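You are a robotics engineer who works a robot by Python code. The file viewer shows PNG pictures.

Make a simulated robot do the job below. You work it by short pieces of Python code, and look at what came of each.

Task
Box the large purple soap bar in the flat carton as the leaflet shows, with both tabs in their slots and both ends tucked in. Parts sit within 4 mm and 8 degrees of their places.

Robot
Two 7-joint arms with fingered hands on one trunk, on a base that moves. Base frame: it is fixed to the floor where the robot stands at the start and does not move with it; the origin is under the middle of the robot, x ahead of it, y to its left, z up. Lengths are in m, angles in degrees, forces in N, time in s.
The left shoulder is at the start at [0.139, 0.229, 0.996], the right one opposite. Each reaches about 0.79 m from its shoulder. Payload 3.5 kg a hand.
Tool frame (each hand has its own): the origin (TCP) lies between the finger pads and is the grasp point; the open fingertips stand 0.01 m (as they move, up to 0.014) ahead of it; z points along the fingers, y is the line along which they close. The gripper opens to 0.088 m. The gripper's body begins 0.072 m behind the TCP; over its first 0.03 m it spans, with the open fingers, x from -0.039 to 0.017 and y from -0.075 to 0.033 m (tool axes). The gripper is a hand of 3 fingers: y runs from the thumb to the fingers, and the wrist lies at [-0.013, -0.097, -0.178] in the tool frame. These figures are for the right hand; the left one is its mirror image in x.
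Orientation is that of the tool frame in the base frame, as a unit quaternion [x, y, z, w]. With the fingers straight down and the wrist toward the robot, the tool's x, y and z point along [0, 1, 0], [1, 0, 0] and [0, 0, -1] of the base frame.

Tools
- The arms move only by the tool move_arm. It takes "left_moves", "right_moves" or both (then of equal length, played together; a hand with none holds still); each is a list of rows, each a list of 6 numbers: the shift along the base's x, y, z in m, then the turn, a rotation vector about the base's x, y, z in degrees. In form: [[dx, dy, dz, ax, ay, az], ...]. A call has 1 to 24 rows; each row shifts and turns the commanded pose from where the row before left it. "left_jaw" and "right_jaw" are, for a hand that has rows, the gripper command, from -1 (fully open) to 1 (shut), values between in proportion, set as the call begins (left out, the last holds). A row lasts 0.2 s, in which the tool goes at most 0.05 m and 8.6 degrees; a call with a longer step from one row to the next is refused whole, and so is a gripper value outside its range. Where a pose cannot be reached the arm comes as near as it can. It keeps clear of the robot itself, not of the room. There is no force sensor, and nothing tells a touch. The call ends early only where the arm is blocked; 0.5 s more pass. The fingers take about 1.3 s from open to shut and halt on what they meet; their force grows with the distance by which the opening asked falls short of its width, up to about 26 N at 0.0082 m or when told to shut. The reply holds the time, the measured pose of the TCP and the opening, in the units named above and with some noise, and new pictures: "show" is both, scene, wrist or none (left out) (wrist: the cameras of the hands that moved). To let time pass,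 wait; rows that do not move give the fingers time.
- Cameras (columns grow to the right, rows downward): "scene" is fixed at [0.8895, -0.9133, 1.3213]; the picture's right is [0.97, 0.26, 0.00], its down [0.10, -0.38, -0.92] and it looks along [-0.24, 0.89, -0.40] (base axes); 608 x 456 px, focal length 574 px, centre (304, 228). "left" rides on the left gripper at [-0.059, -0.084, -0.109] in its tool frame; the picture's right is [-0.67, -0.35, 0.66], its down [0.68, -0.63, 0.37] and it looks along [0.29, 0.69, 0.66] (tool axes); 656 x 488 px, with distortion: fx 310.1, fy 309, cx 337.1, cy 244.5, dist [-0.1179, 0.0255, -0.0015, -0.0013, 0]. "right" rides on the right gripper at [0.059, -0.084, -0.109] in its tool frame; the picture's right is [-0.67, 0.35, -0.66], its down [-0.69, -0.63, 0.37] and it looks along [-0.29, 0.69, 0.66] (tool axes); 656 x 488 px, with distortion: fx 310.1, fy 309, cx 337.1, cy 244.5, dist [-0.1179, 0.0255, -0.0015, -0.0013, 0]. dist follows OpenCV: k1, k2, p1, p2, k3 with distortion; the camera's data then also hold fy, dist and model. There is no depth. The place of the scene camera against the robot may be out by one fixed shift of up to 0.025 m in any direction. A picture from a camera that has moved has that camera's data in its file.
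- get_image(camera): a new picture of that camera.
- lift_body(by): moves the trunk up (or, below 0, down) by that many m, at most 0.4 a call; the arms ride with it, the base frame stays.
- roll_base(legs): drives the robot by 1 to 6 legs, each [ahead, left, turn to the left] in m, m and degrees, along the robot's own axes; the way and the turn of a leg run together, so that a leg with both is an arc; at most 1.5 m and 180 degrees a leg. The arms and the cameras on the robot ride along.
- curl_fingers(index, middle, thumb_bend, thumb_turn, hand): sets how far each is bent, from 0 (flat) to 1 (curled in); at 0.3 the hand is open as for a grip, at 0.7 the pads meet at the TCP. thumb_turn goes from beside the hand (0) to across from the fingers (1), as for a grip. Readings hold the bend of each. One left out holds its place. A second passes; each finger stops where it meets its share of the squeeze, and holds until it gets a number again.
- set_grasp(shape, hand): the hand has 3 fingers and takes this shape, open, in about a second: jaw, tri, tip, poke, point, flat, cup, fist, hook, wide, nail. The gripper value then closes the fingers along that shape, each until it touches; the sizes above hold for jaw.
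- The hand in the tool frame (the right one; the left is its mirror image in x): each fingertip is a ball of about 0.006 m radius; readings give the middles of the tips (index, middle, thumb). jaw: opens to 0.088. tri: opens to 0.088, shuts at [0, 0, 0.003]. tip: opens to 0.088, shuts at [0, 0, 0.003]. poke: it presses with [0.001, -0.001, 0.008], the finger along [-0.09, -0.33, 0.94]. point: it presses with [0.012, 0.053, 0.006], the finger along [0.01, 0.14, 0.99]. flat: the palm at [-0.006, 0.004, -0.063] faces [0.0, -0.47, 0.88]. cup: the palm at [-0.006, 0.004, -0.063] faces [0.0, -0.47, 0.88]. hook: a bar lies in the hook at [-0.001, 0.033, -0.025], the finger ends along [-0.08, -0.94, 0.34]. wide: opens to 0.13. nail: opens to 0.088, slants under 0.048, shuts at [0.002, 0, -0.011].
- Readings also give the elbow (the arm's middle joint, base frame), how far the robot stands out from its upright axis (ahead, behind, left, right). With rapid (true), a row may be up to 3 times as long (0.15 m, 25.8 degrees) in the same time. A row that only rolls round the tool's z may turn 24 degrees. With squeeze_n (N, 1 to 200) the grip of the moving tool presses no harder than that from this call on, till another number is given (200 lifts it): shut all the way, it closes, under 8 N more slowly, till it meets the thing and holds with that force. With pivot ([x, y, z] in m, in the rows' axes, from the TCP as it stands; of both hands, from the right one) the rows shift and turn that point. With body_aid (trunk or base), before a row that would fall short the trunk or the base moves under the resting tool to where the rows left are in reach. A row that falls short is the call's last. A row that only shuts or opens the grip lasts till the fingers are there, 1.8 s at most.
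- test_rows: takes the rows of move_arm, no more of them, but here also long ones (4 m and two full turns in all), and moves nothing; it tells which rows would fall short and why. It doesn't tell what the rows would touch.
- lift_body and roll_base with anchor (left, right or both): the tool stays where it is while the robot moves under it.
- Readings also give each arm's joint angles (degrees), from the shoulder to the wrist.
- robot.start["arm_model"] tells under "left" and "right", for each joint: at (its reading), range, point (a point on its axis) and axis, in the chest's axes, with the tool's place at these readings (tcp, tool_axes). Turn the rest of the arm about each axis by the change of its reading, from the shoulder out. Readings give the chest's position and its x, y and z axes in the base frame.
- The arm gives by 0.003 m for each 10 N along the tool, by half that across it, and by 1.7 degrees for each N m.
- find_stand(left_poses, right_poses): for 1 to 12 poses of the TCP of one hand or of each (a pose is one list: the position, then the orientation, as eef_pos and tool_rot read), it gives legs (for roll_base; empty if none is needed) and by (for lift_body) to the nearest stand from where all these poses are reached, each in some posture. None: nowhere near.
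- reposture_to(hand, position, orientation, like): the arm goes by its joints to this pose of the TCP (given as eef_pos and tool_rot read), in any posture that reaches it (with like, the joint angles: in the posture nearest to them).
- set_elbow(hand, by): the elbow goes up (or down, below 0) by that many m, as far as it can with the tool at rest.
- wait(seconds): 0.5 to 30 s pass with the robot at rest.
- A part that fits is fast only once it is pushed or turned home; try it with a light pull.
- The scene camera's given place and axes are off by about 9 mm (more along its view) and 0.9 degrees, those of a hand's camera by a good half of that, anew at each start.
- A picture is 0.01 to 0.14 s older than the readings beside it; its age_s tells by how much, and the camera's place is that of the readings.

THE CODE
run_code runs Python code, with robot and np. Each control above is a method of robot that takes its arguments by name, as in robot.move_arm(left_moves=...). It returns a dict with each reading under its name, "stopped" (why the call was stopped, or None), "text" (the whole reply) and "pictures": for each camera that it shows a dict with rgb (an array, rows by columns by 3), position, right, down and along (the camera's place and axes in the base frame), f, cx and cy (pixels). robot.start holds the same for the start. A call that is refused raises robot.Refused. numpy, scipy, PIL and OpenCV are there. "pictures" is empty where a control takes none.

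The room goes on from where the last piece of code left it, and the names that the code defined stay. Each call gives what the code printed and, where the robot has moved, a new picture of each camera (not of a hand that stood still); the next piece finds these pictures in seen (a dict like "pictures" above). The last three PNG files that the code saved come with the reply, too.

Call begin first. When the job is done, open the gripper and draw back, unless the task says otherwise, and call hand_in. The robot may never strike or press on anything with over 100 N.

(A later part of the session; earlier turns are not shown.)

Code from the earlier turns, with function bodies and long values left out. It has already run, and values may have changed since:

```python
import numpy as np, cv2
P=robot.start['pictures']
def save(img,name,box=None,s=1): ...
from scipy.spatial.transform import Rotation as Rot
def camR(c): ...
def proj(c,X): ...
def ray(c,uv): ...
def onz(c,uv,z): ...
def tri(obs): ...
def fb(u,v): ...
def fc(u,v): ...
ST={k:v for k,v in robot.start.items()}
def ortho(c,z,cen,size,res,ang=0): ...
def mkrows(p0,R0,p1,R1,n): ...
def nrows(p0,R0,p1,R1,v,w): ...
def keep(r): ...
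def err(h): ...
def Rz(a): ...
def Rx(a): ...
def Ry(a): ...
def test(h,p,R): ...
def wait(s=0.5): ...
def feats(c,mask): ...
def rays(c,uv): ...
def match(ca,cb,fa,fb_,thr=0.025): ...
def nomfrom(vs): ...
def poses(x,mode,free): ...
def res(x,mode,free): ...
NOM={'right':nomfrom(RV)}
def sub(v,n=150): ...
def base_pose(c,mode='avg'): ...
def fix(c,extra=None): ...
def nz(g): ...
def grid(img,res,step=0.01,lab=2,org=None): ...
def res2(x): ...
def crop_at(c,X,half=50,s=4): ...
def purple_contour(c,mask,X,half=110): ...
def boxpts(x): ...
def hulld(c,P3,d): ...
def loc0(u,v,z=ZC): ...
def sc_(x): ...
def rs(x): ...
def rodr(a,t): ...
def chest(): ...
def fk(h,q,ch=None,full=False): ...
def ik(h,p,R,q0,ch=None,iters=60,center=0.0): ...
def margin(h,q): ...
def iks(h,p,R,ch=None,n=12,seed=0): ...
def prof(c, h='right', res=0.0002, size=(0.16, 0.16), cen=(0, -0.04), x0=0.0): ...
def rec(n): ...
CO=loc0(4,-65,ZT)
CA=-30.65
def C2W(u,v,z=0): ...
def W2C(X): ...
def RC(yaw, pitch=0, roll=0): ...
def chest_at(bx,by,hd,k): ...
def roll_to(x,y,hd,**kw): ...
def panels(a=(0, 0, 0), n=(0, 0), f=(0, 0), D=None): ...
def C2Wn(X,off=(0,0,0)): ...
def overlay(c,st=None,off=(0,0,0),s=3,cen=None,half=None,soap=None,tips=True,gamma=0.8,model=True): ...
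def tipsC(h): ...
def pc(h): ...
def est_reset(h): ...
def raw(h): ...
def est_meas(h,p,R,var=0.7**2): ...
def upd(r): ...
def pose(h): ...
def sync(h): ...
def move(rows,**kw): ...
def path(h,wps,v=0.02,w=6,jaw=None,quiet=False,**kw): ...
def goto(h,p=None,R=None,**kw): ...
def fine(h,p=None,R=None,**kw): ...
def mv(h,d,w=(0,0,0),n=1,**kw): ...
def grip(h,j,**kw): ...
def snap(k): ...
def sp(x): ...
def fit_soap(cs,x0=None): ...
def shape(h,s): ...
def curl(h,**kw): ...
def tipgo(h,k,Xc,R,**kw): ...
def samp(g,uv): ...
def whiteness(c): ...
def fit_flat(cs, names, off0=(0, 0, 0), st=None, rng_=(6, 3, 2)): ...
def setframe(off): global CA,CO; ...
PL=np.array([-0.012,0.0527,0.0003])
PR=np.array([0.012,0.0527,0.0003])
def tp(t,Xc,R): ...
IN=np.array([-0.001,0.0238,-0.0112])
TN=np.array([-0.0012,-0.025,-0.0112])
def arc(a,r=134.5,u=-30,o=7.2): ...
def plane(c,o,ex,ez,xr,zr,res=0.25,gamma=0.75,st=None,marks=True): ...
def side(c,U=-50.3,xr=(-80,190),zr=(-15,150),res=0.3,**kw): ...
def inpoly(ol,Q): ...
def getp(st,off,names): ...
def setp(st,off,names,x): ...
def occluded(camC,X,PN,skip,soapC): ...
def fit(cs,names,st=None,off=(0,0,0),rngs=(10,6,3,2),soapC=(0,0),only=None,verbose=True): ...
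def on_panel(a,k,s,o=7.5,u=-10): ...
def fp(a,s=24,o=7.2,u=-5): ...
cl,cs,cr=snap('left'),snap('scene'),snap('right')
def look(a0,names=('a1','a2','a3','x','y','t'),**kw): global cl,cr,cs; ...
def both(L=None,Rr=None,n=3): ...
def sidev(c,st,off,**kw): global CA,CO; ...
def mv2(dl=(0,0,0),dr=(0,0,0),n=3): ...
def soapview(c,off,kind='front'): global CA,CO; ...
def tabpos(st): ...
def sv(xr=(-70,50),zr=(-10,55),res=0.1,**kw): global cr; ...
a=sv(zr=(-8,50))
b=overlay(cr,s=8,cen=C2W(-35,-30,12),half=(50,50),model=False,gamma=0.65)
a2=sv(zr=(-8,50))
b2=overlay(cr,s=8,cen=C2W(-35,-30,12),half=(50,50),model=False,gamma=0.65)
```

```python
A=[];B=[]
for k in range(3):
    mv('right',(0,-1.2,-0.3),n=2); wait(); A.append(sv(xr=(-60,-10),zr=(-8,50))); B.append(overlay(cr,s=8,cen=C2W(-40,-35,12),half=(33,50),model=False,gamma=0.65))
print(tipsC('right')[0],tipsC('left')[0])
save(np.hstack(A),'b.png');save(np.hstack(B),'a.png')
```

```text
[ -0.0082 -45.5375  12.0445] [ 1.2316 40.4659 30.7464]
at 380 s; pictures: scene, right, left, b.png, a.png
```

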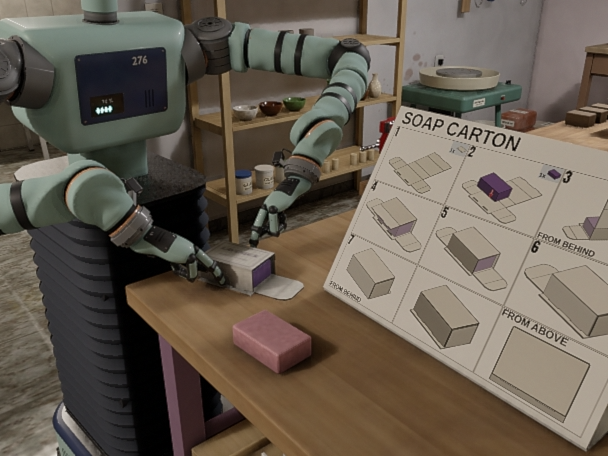

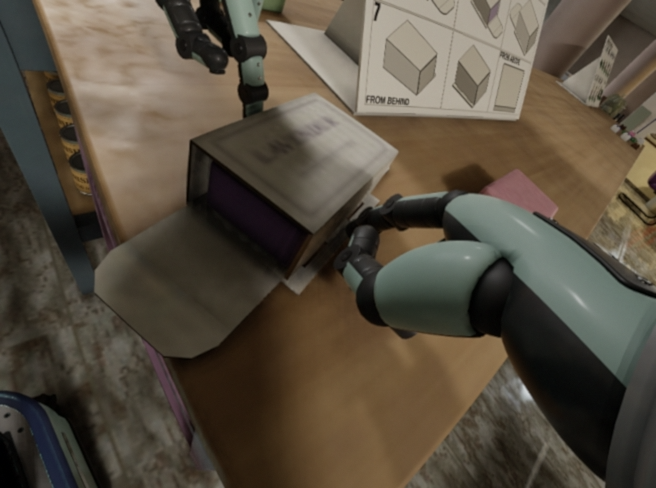

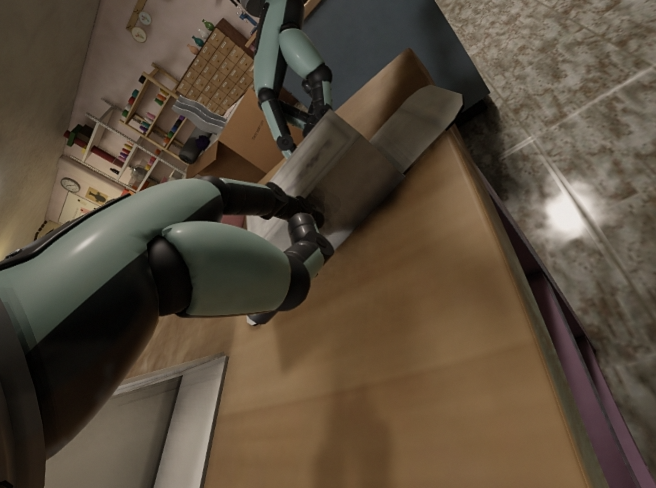

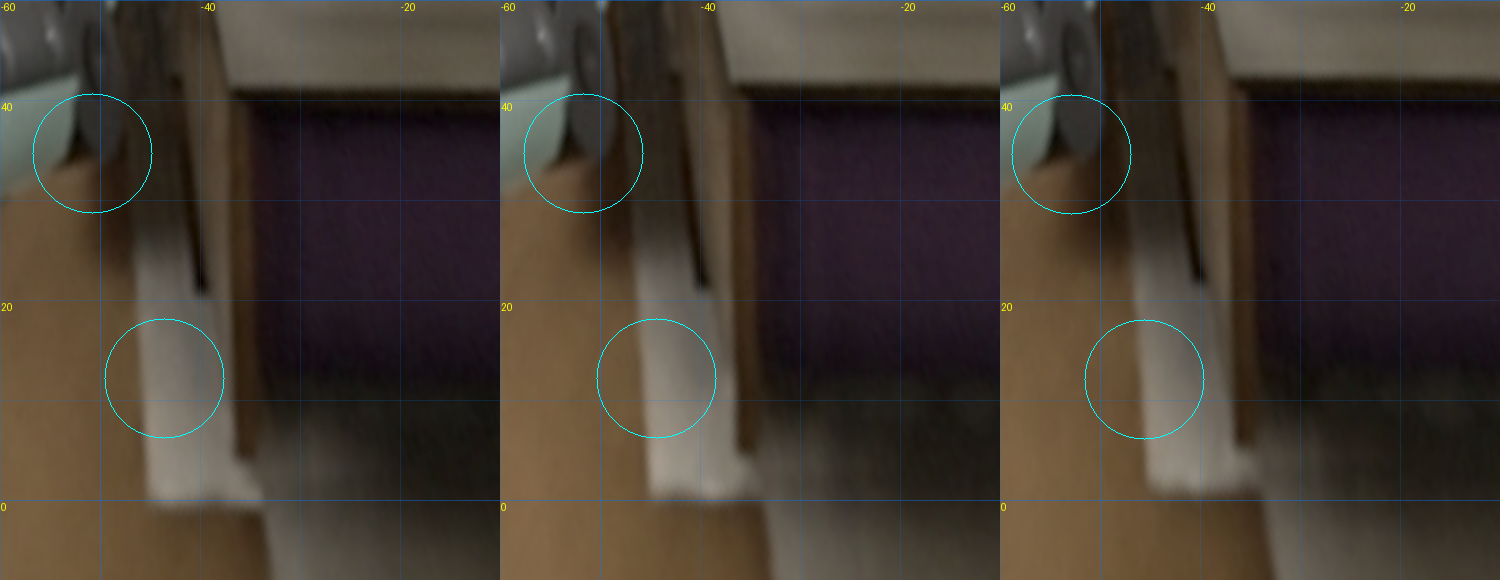

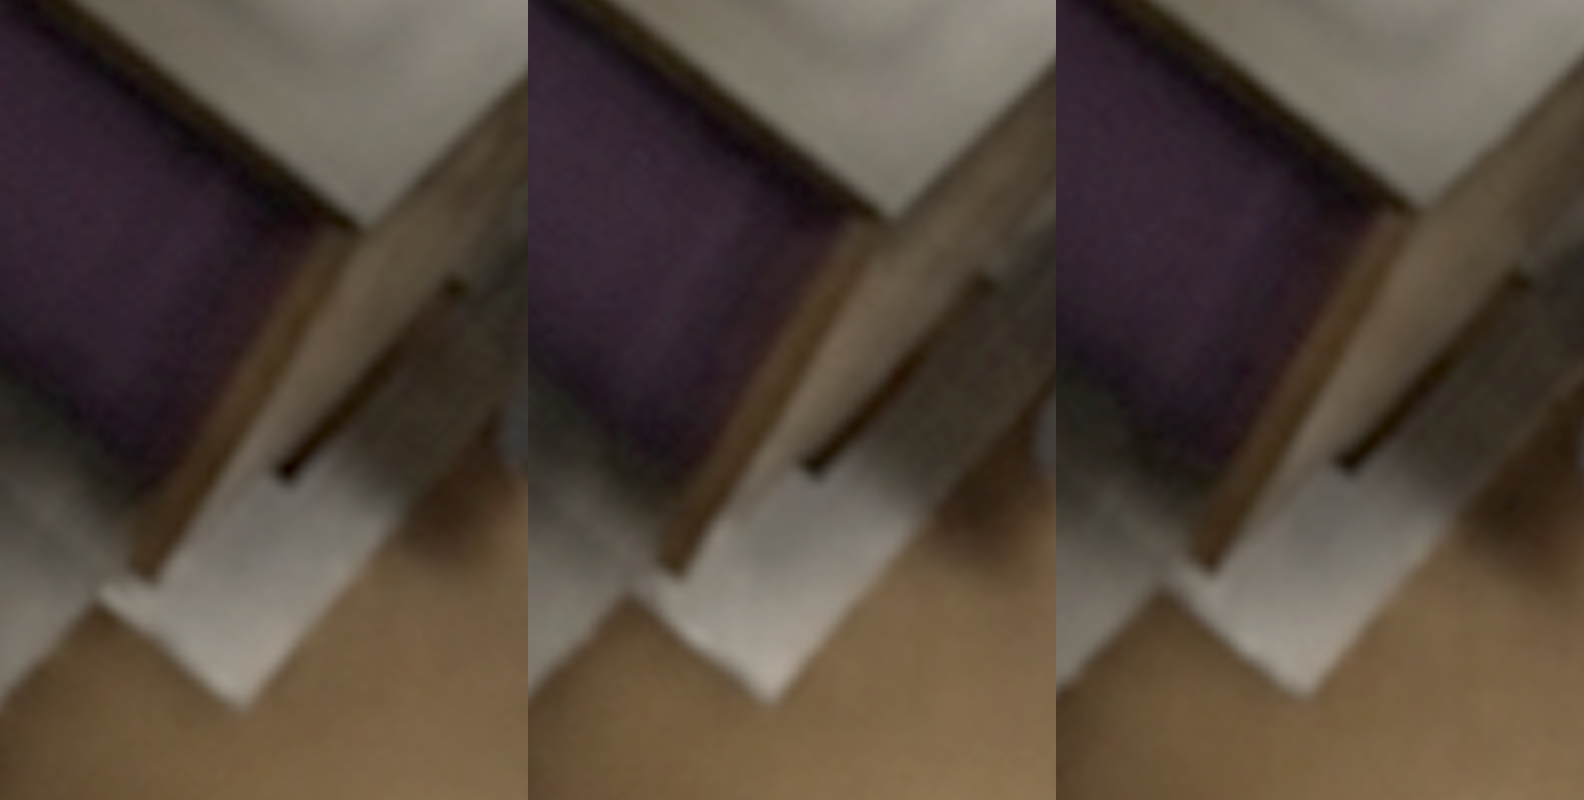

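```python
mv2((0,10,0),(0,-10,2),n=4); wait(2.0); a=sv(zr=(-8,50))
path('right',[(C2W(-30,-120,50),None),(C2W(20,-60,5)+[0,0,0.03],RC(75,25,0))][:1])
def campose(h,Xc,dirC,dist,uv,roll):
    # tool pose such that carton point Xc shows at pixel uv, seen along dirC from dist (mm), rolled about that line
    c0=dict(f=310.1,fy=309,cx=337.1,cy=244.5,dist=P['right']['dist']); dc=rays(c0,[uv])[0]
    d=Rz(CA).apply(np.array(dirC,float)); d/=np.linalg.norm(d)
    dt=NOM[h][1]@dc
    R0=Rot.align_vectors([d,[0,0,-1]],[dt,[0,0.3,1]],weights=[1e4,1])[0]
    R=Rot.from_rotvec(d*np.radians(roll))*R0
    cam=C2W(*Xc)-d*dist/1000
    return cam-R.apply(NOM[h][0]),R
HP={'right':np.array([[12,53,6],[15,8,-7],[15,30,-10],[-15,25,-20],[-15,3,-22],[0,25,-70],[0,-40,-40],[59,-84,-109],[-13,-97,-178]])/1000}
HP['left']=HP['right']*[-1,1,1]
def handC(h,p,R): return np.array([W2C(p+R.apply(t)) for t in HP[h]]).round(0)
for roll in(-30,0,30):
    p,R=campose('right',(0,-35,5),(0.1,1,-0.55),150,(250,90),roll); print(roll,handC('right',p,R)[[0,1,3,7,8]].tolist(),test('right',p,R).split('\n')[0])
save(a,'b.png')
```

```text
right C [ -29.1 -119.9   49.7] raw [ -27.9 -119.9   49.3] err [ 0.8 -0.2 -0.3] [ 0. -0.  0.] w 0.0804
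-30 [[88.0, -29.0, 5.0], [74.0, -74.0, 9.0], [100.0, -64.0, 33.0], [-14.0, -166.0, 77.0], [29.0, -199.0, 162.0]] every row is in reach
0 [[77.0, -49.0, -34.0], [56.0, -90.0, -24.0], [92.0, -89.0, -14.0], [-14.0, -166.0, 77.0], [51.0, -216.0, 135.0]] every row is in reach
30 [[47.0, -63.0, -64.0], [23.0, -98.0, -45.0], [58.0, -107.0, -52.0], [-14.0, -166.0, 77.0], [55.0, -235.0, 101.0]] every row is in reach
at 384 s; pictures: scene, right, left, b.png
```

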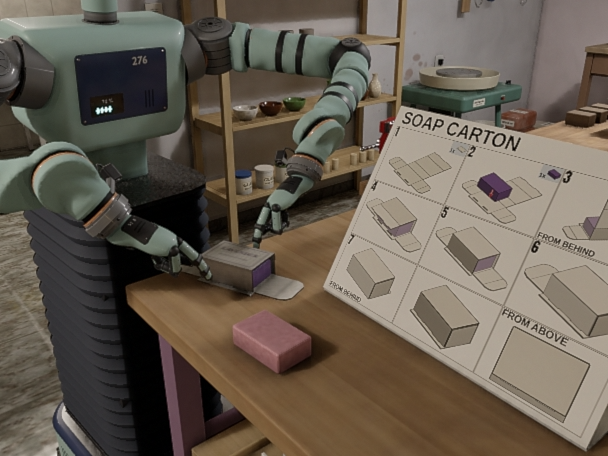

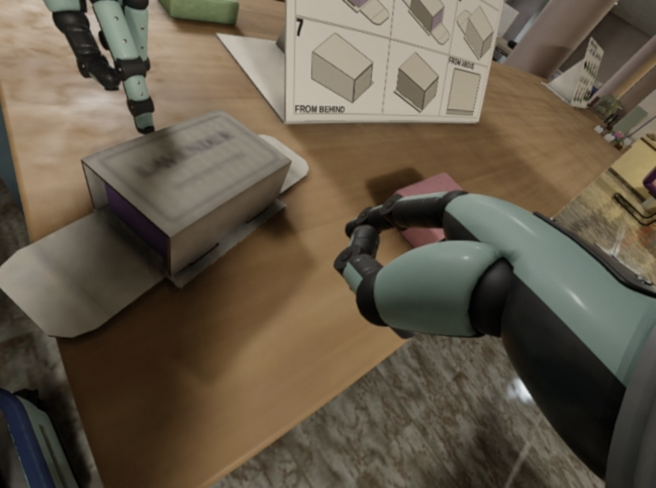

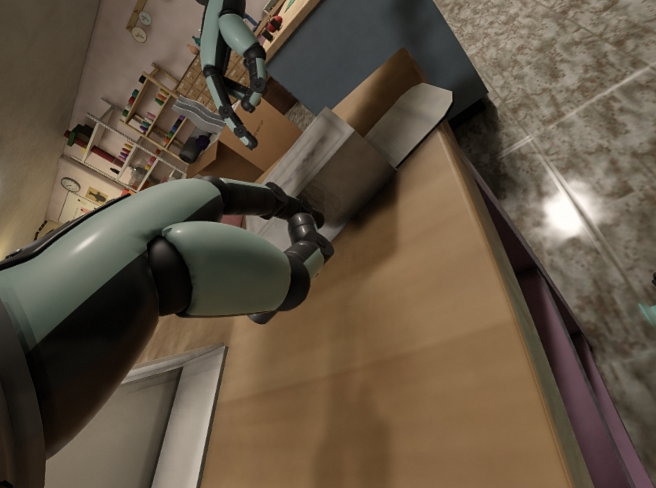

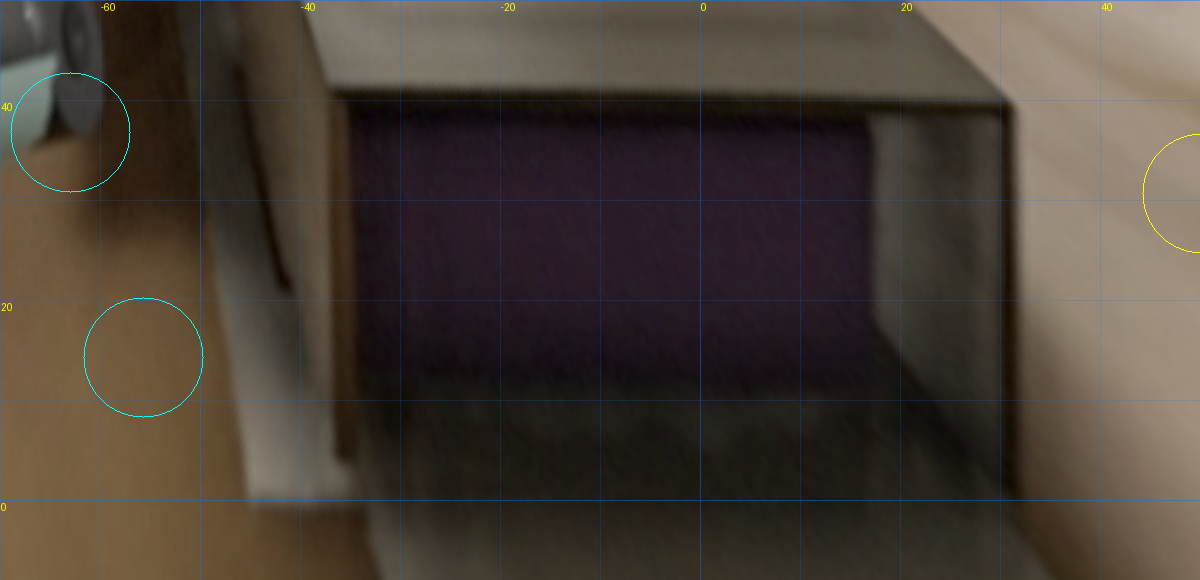

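```python
for uv in[(200,200),(200,330),(250,130)]:
  for roll in(-75,-55,-35):
    p,R=campose('right',(0,-35,5),(0.05,1,-0.5),140,uv,roll); H=handC('right',p,R); print(uv,roll,H[[0,1,3,7,8]].tolist(),H[:,2].min(),test('right',p,R).split('\n')[0][:60])
```

```text
(200, 200) -75 [[-0.0, 24.0, 64.0], [18.0, -18.0, 61.0], [17.0, -6.0, 95.0], [-6.0, -160.0, 67.0], [3.0, -194.0, 161.0]] 61.0 every row is in reach
(200, 200) -55 [[27.0, 21.0, 61.0], [37.0, -24.0, 52.0], [48.0, -12.0, 85.0], [-7.0, -160.0, 67.0], [26.0, -198.0, 154.0]] 52.0 every row is in reach
(200, 200) -35 [[51.0, 15.0, 49.0], [51.0, -31.0, 38.0], [73.0, -23.0, 66.0], [-7.0, -160.0, 67.0], [45.0, -206.0, 140.0]] 38.0 every row is in reach
(200, 330) -75 [[-62.0, -49.0, -69.0], [-46.0, -58.0, -25.0], [-83.0, -60.0, -28.0], [-6.0, -160.0, 68.0], [-85.0, -195.0, 118.0]] -69.0 every row is in reach
(200, 330) -55 [[-83.0, -36.0, -46.0], [-56.0, -49.0, -9.0], [-92.0, -46.0, -1.0], [-6.0, -160.0, 67.0], [-70.0, -185.0, 140.0]] -46.0 every row is in reach
(200, 330) -35 [[-94.0, -22.0, -18.0], [-60.0, -40.0, 9.0], [-90.0, -32.0, 28.0], [-6.0, -160.0, 67.0], [-48.0, -178.0, 157.0]] -18.0 right hand would fall short: row 22 (row 22: joint 5, 7 at i
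(250, 130) -75 [[36.0, 19.0, 50.0], [47.0, -27.0, 53.0], [43.0, -11.0, 86.0], [-6.0, -160.0, 67.0], [-17.0, -184.0, 164.0]] 50.0 every row is in reach
(250, 130) -55 [[56.0, 11.0, 36.0], [60.0, -36.0, 36.0], [69.0, -20.0, 68.0], [-6.0, -160.0, 67.0], [10.0, -186.0, 163.0]] 36.0 every row is in reach
(250, 130) -35 [[69.0, 1.0, 17.0], [65.0, -46.0, 16.0], [86.0, -34.0, 44.0], [-7.0, -160.0, 67.0], [34.0, -192.0, 154.0]] 16.0 every row is in reach
at 384 s; pictures: scene
```

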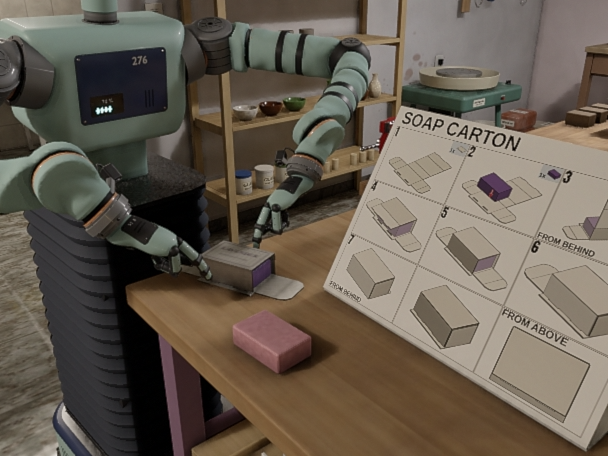

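```python
path('left',[(C2W(10,130,60),None),(C2W(10,170,110),RC(-80,0))])
p,R=campose('right',(0,-35,5),(0.05,1,-0.5),140,(200,200),-68)
path('right',[(C2W(-20,-120,95),None),(p+[0,0,0.04],R),(p,R)],v=0.015,w=5); wait(1.0)
st,off=look([90,90,90],names=('x','y','t','a1','a2','a3'),off=(0,-2,0))
setframe(off); STATE=st
def front(c,V=-34.5,**kw): return plane(c,(0,V,0),(1,0,0),(0,0,1),(-60,60),(-12,20),0.08,marks=False,**kw)
save(overlay(cr,s=5,cen=C2W(0,-35,15),half=(150,120),model=False,tips=False),'a.png'); save(front(cr,gamma=0.6),'b.png')
```

```text
left C [  9.3 169.5 110.4] raw [  9.  169.3 110.6] err [-0.8 -0.3  0.4] [-0.3 -0.1  0.1] w 0.0807
right C [ 40.2 -20.1  61.4] raw [ 39.6 -20.5  60.9] err [-3.1 -0.2 -1.4] [ 0.3 -0.   0.3] w 0.0804
{'x': (-0.9, 0.1), 'y': (-1.7, 0.2), 't': (0.7, 0.1), 'a1': (85.0, 1.9), 'a2': (95.1, 1.8), 'a3': (84.0, 3.3)} n 471 res 0.34
at 395 s; pictures: scene, right, left, a.png, b.png
```

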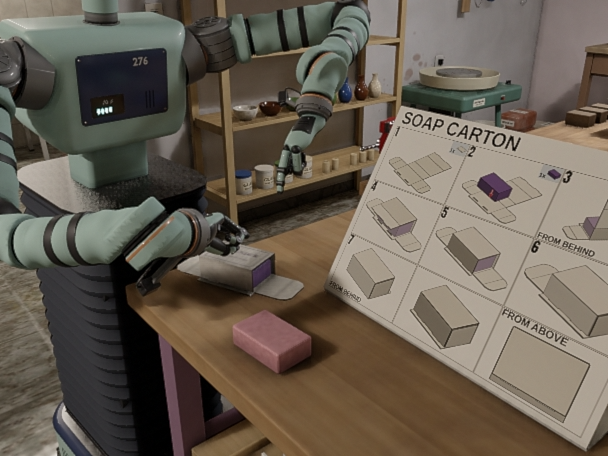

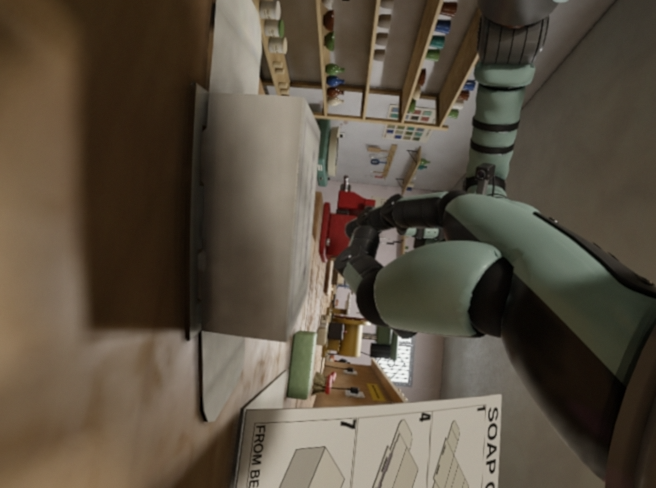

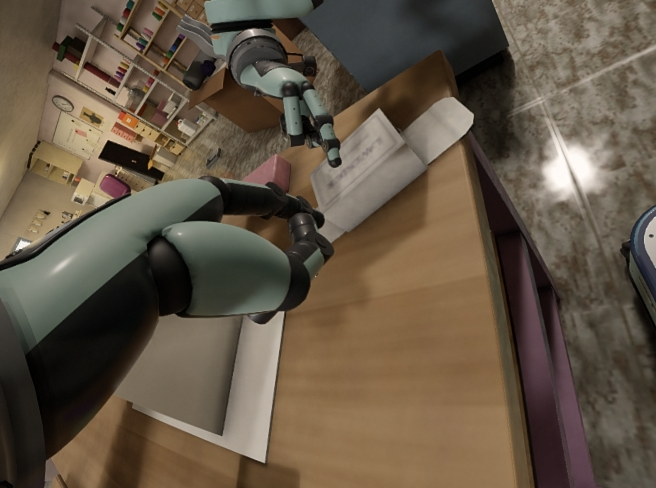

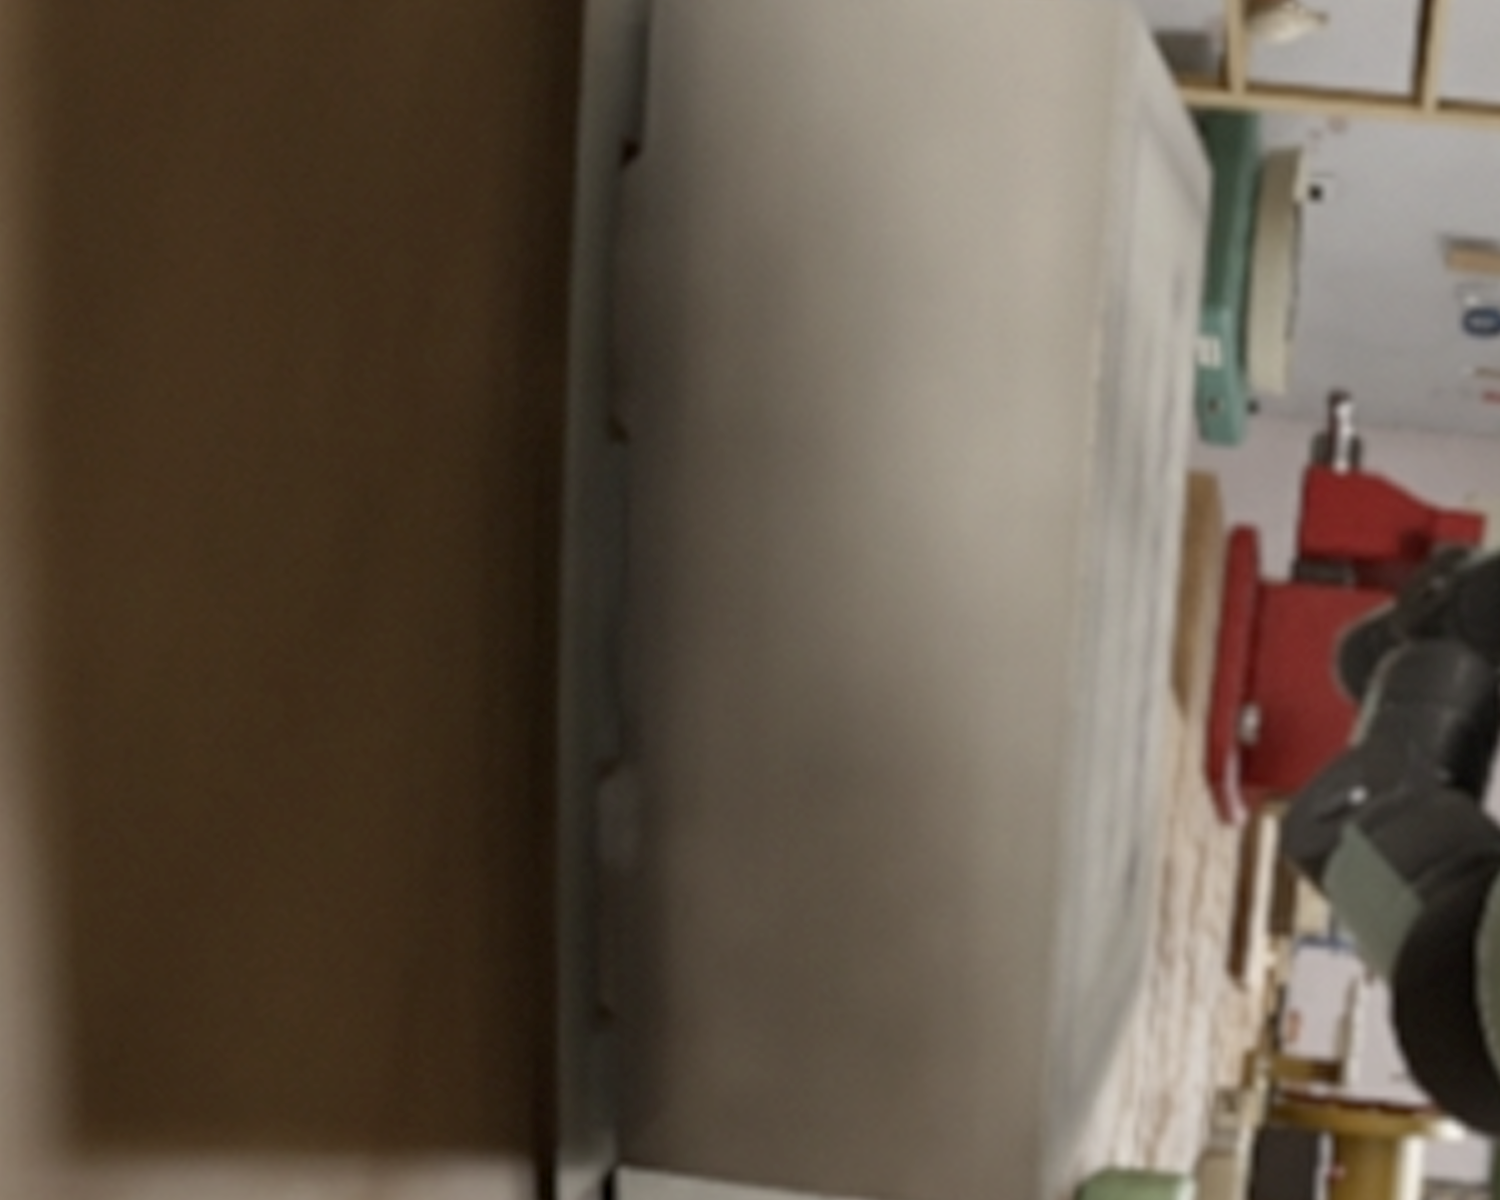

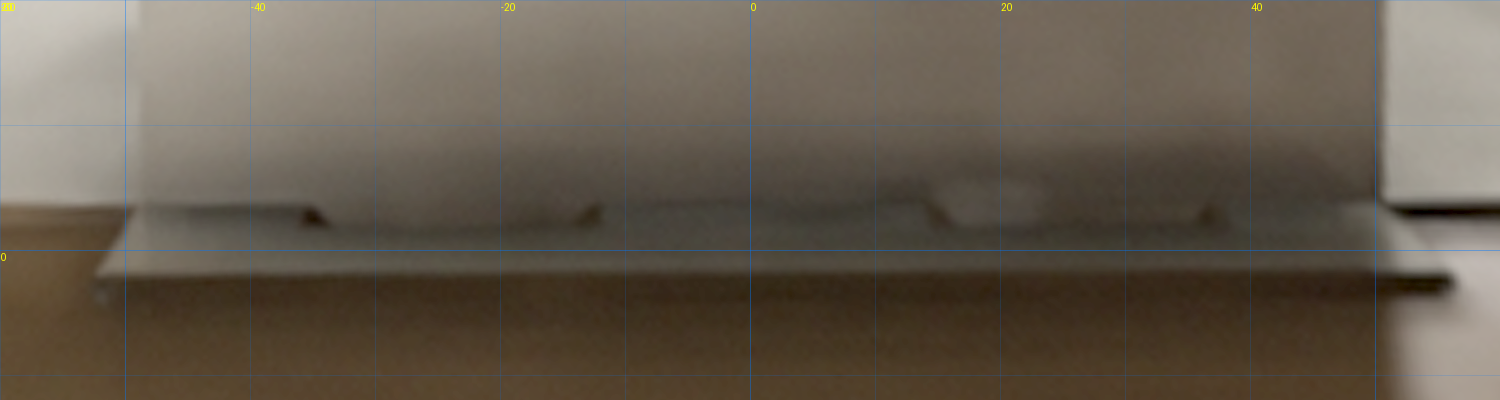

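```python
STATE['a']=[90,90,90]
p0,Rv=pose('right'); print(tipsC('right').round(1))
ims=[front(cr,gamma=0.6)]
for u in(-22,22):
    path('right',[tp(PR,(u,-29,60),Rv)],v=0.015); wait(); print(tipsC('right').round(1).tolist())
    path('right',[tp(PR,(u,-29,49),Rv),tp(PR,(u,-29,43.5),Rv)],v=0.003); wait(); print(tipsC('right')[0].round(1))
    cr=snap('right'); ims.append(front(cr,gamma=0.6))
    path('right',[tp(PR,(u,-29,60),Rv)],v=0.008)
path('right',[(p0,Rv)],v=0.015); wait(); cr=snap('right'); ims.append(front(cr,gamma=0.6))
save(np.vstack(ims),'b.png',s=0.9)
```

```text
[[  5.9  20.2  67.5]
 [ 25.  -49.9  95.6]
 [  5.2 -14.1  71. ]]
right C [ 14.2 -68.2  55.8] raw [ 13.9 -67.4  57. ] err [-0.   0.6  0.9] [ 0. -0. -0.] w 0.0804
[[-21.1, -28.7, 62.0], [-2.0, -98.9, 90.1], [-21.8, -63.0, 65.5]]
right C [ 14.5 -68.4  38.8] raw [ 14.9 -67.8  39.6] err [0.3 0.3 0.4] [0. 0. 0.] w 0.0804
[-22.3 -29.1  45.9]
right C [ 14.8 -68.7  54.9] raw [ 16.4 -68.6  54.6] err [ 0.5 -0.1 -0.1] [-0.1  0.   0. ] w 0.0
right C [ 59.  -68.5  55.1] raw [ 60.2 -68.2  55.3] err [0.7 0.  0.1] [-0.  0.  0.] w 0.0
[[23.2, -29.3, 60.1], [42.9, -99.2, 89.4], [23.1, -63.4, 64.7]]
right C [ 58.3 -68.9  38.5] raw [ 58.3 -69.3  38.8] err [-0.1 -0.2  0.1] [-0.1  0.  -0. ] w 0.0808
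[ 22.5 -29.5  45.4]
right C [ 58.5 -68.7  54.7] raw [ 59.1 -68.6  53.8] err [ 0.2 -0.  -0.3] [-0.1  0.   0. ] w 0.0002
right C [ 41.3 -19.   61.4] raw [ 41.5 -18.6  61.5] err [0.2 0.2 0.1] [ 0.1 -0.  -0.1] w 0.0002
at 406 s; pictures: scene, right, b.png
```

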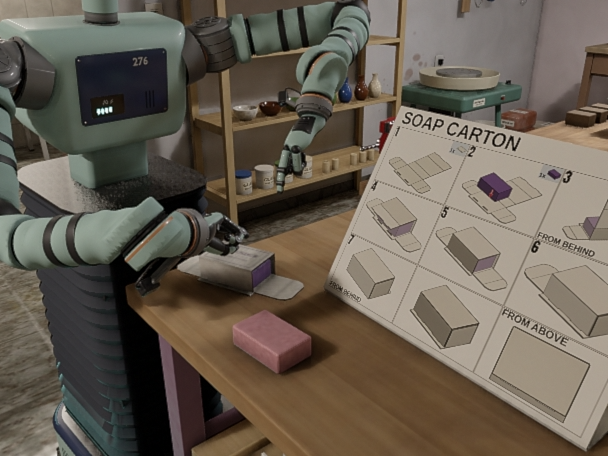

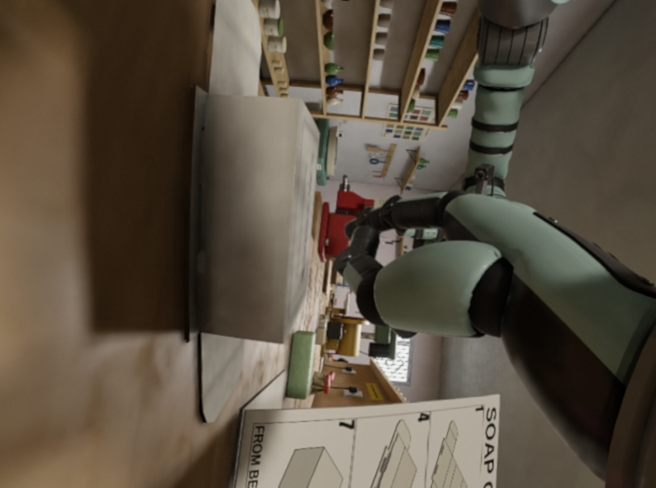

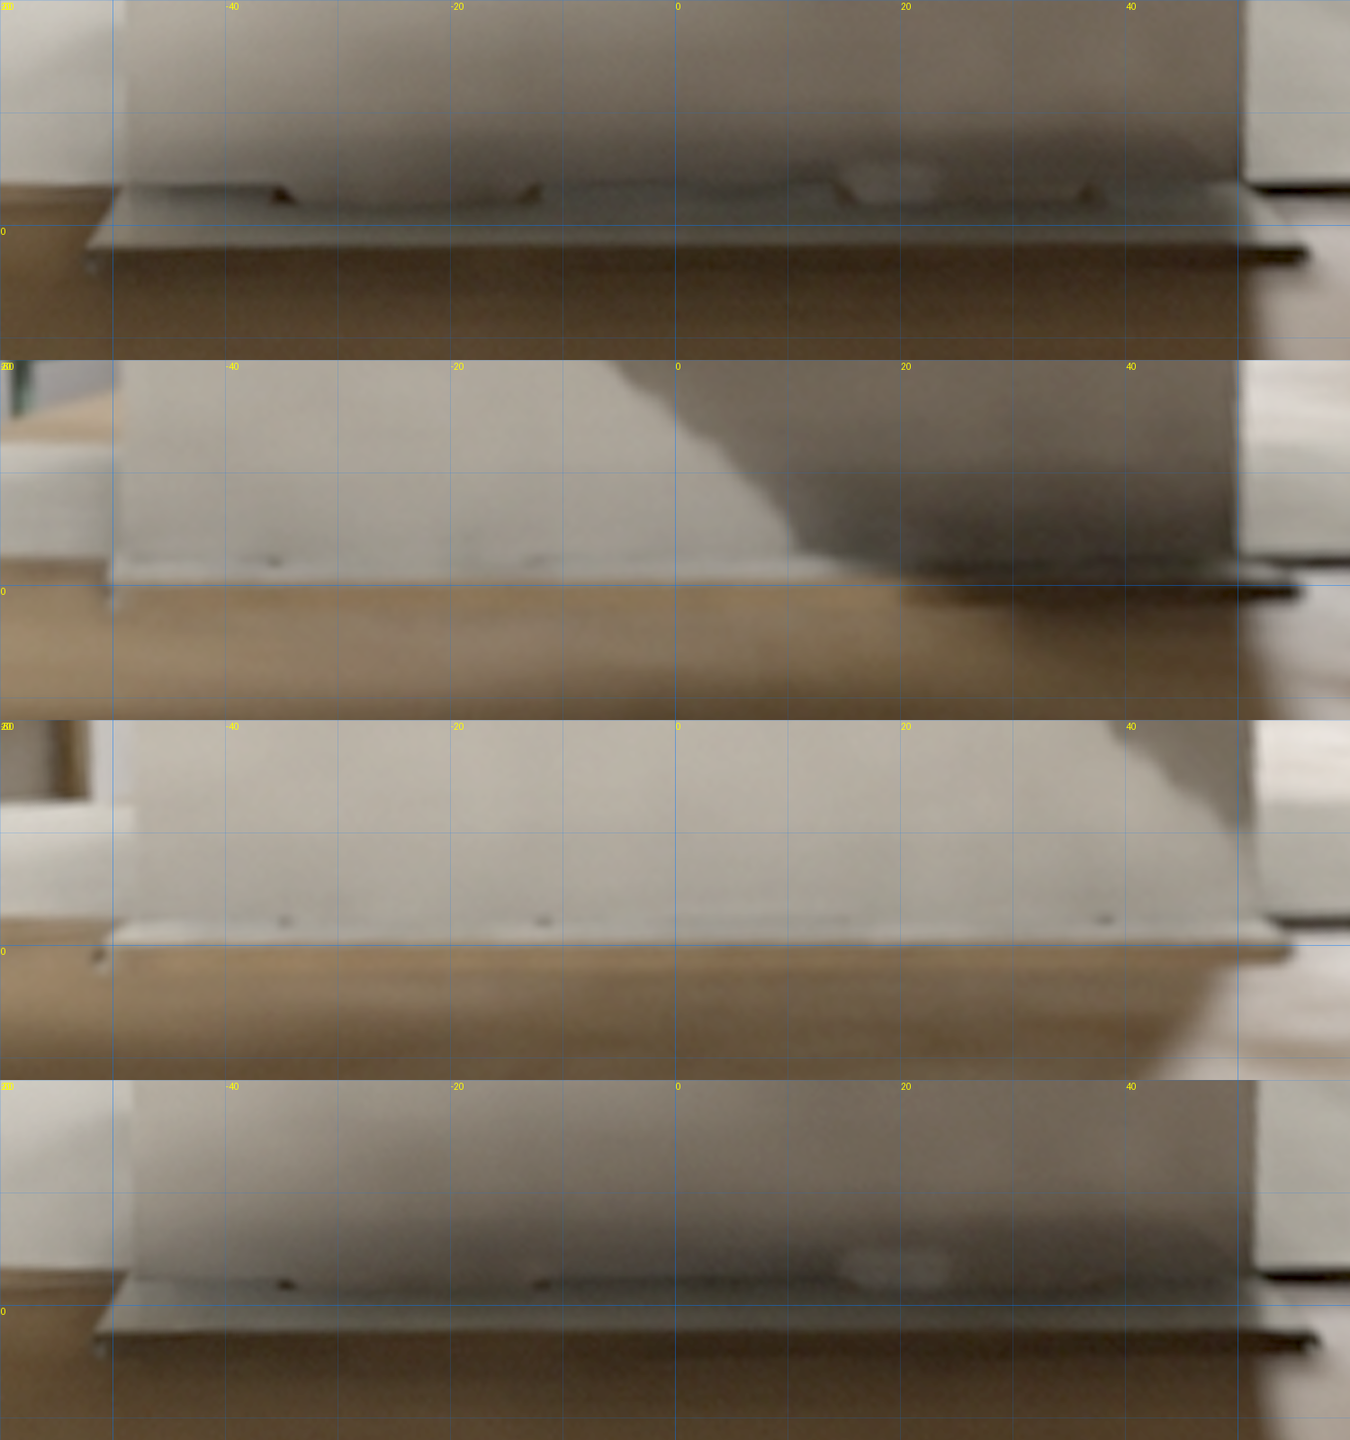

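```python
path('right',[(p0+[0,0,0.04],Rv),(C2W(-15,-90,110),RC(75,0,0))],v=0.015,w=5); wait()
print(ST['right_joint angles'])
cl,cr,cs=snap('left'),snap('right'),snap('scene')
st,off=fit([cl,cr,cs],['x','y','t'],STATE); setframe(off)
def top(c,xr=(-140,130),yr=(-70,70),z=0,res=0.2,**kw): return plane(c,(0,0,z),(1,0,0),(0,1,0),xr,yr,res,marks=False,**kw)
save(np.vstack([top(cl,z=1),top(cr,z=1)]),'a.png'); print(CO,CA)
```

```text
right C [-15.8 -89.6 109.5] raw [-15.8 -89.5 109.4] err [-0.6  0.6 -0.5] [-0.2  0.1  0.1] w 0.0002
[64.3, 52.5, -41.7, 93.4, 128.2, -92.6, -16.9]
{'x': (0.8, 0.2), 'y': (-0.3, 0.1), 't': (0.3, 0.1)} n 559 res 0.5
[ 0.5751 -0.1569  0.86  ] -13.880350181346266
at 410 s; pictures: scene, right, a.png
```

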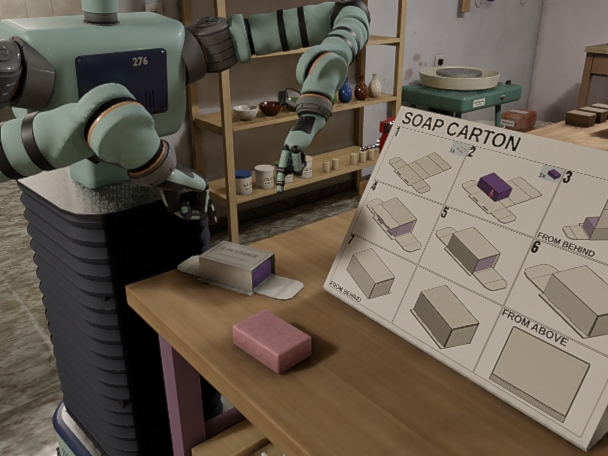

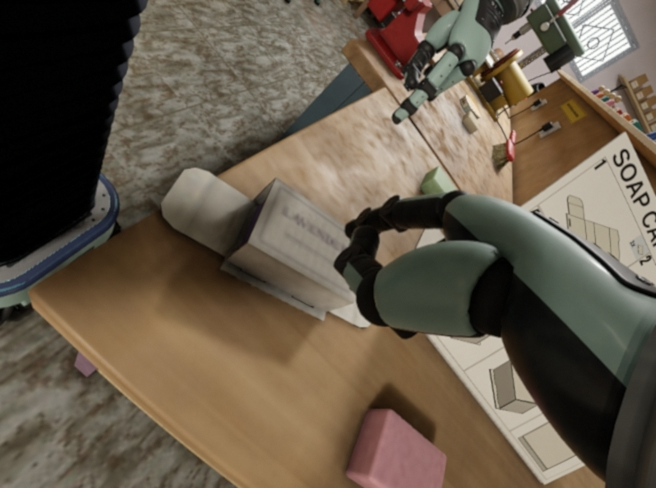

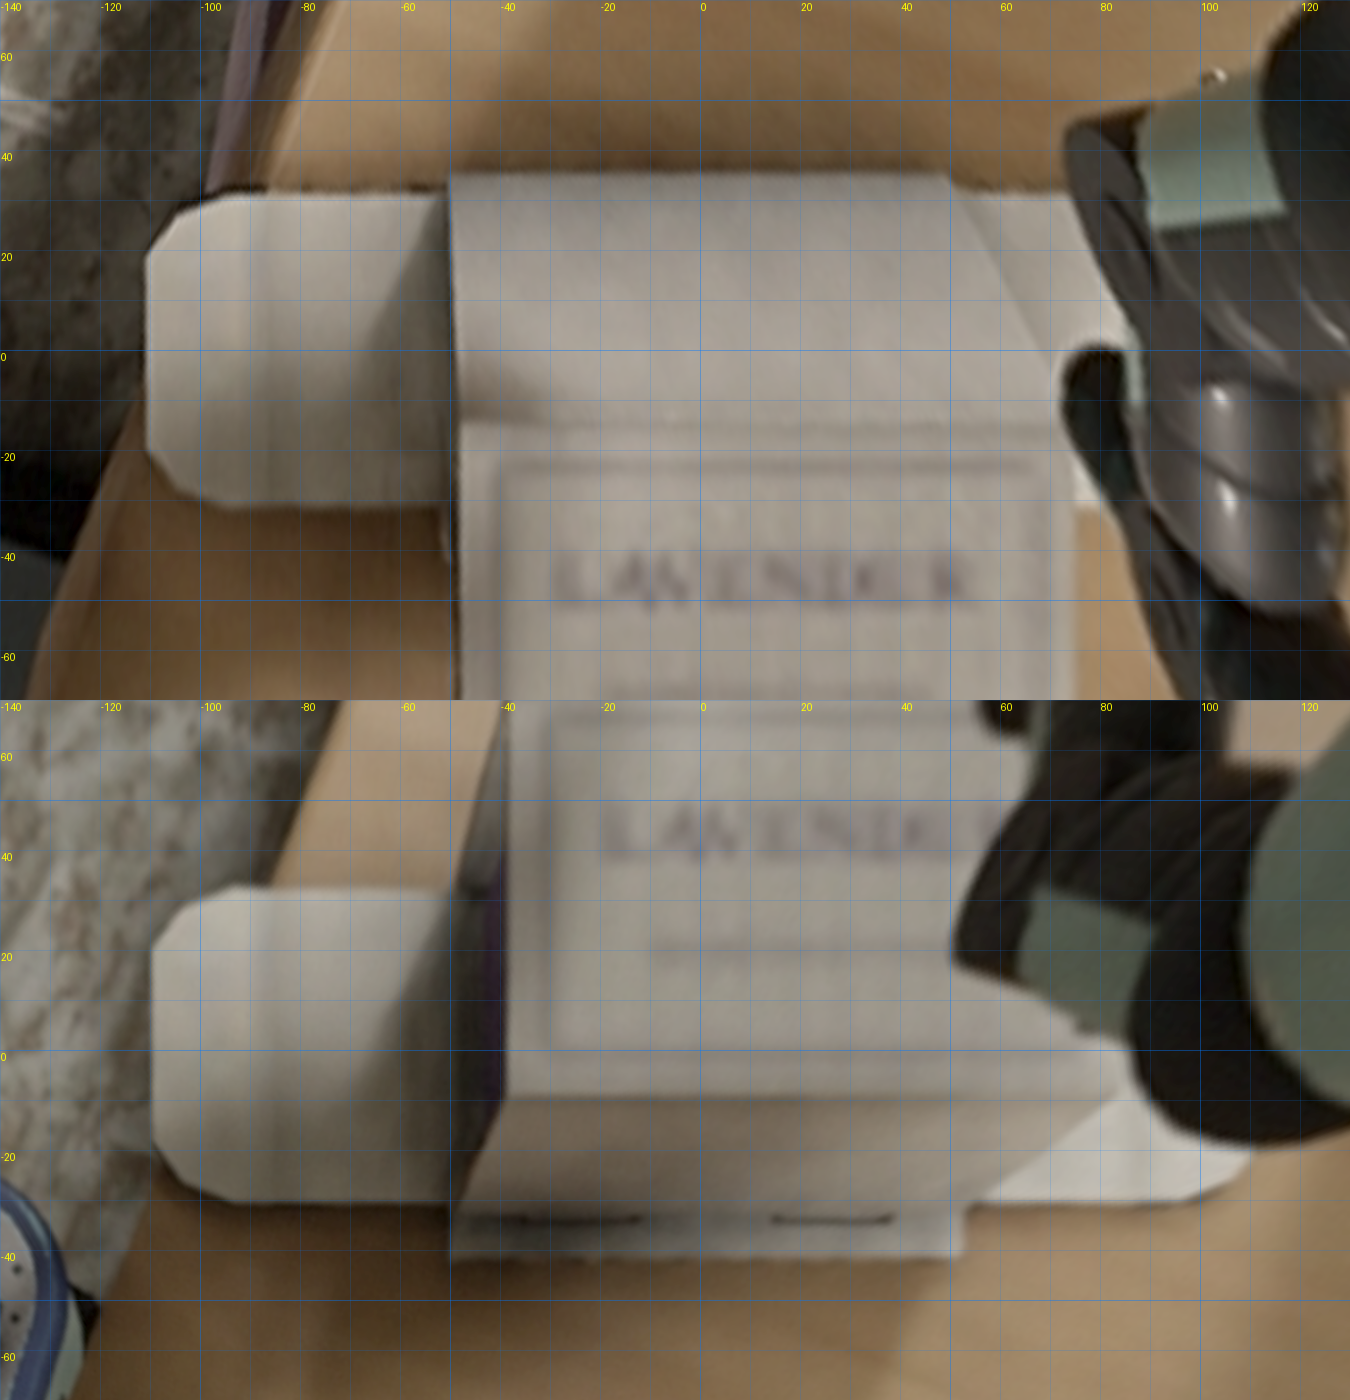

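```python
import inspect
print(CO,CA,STATE,PL,PR,TN,IN)
print(pc('left'),pc('right'))
```

```text
[ 0.5751 -0.1569  0.86  ] -13.880350181346266 {'a': [90, 90, 90], 'n': [0, 0], 'f': [0, 0]} [-0.012   0.0527  0.0003] [0.012  0.0527 0.0003] [-0.0012 -0.025  -0.0112] [-0.001   0.0238 -0.0112]
[ 13.1 171.7 110.7] [-17.5 -89.2 109.7]
at 410 s; pictures: none, as the robot has not moved
```

```python
cl,cs,cr=snap('left'),snap('scene'),snap('right')
save(overlay(cr,s=2),'r.png'); save(overlay(cl,s=2),'l.png'); save(overlay(cs,s=2),'s.png')
```

```text
at 410 s; pictures: r.png, l.png, s.png
```

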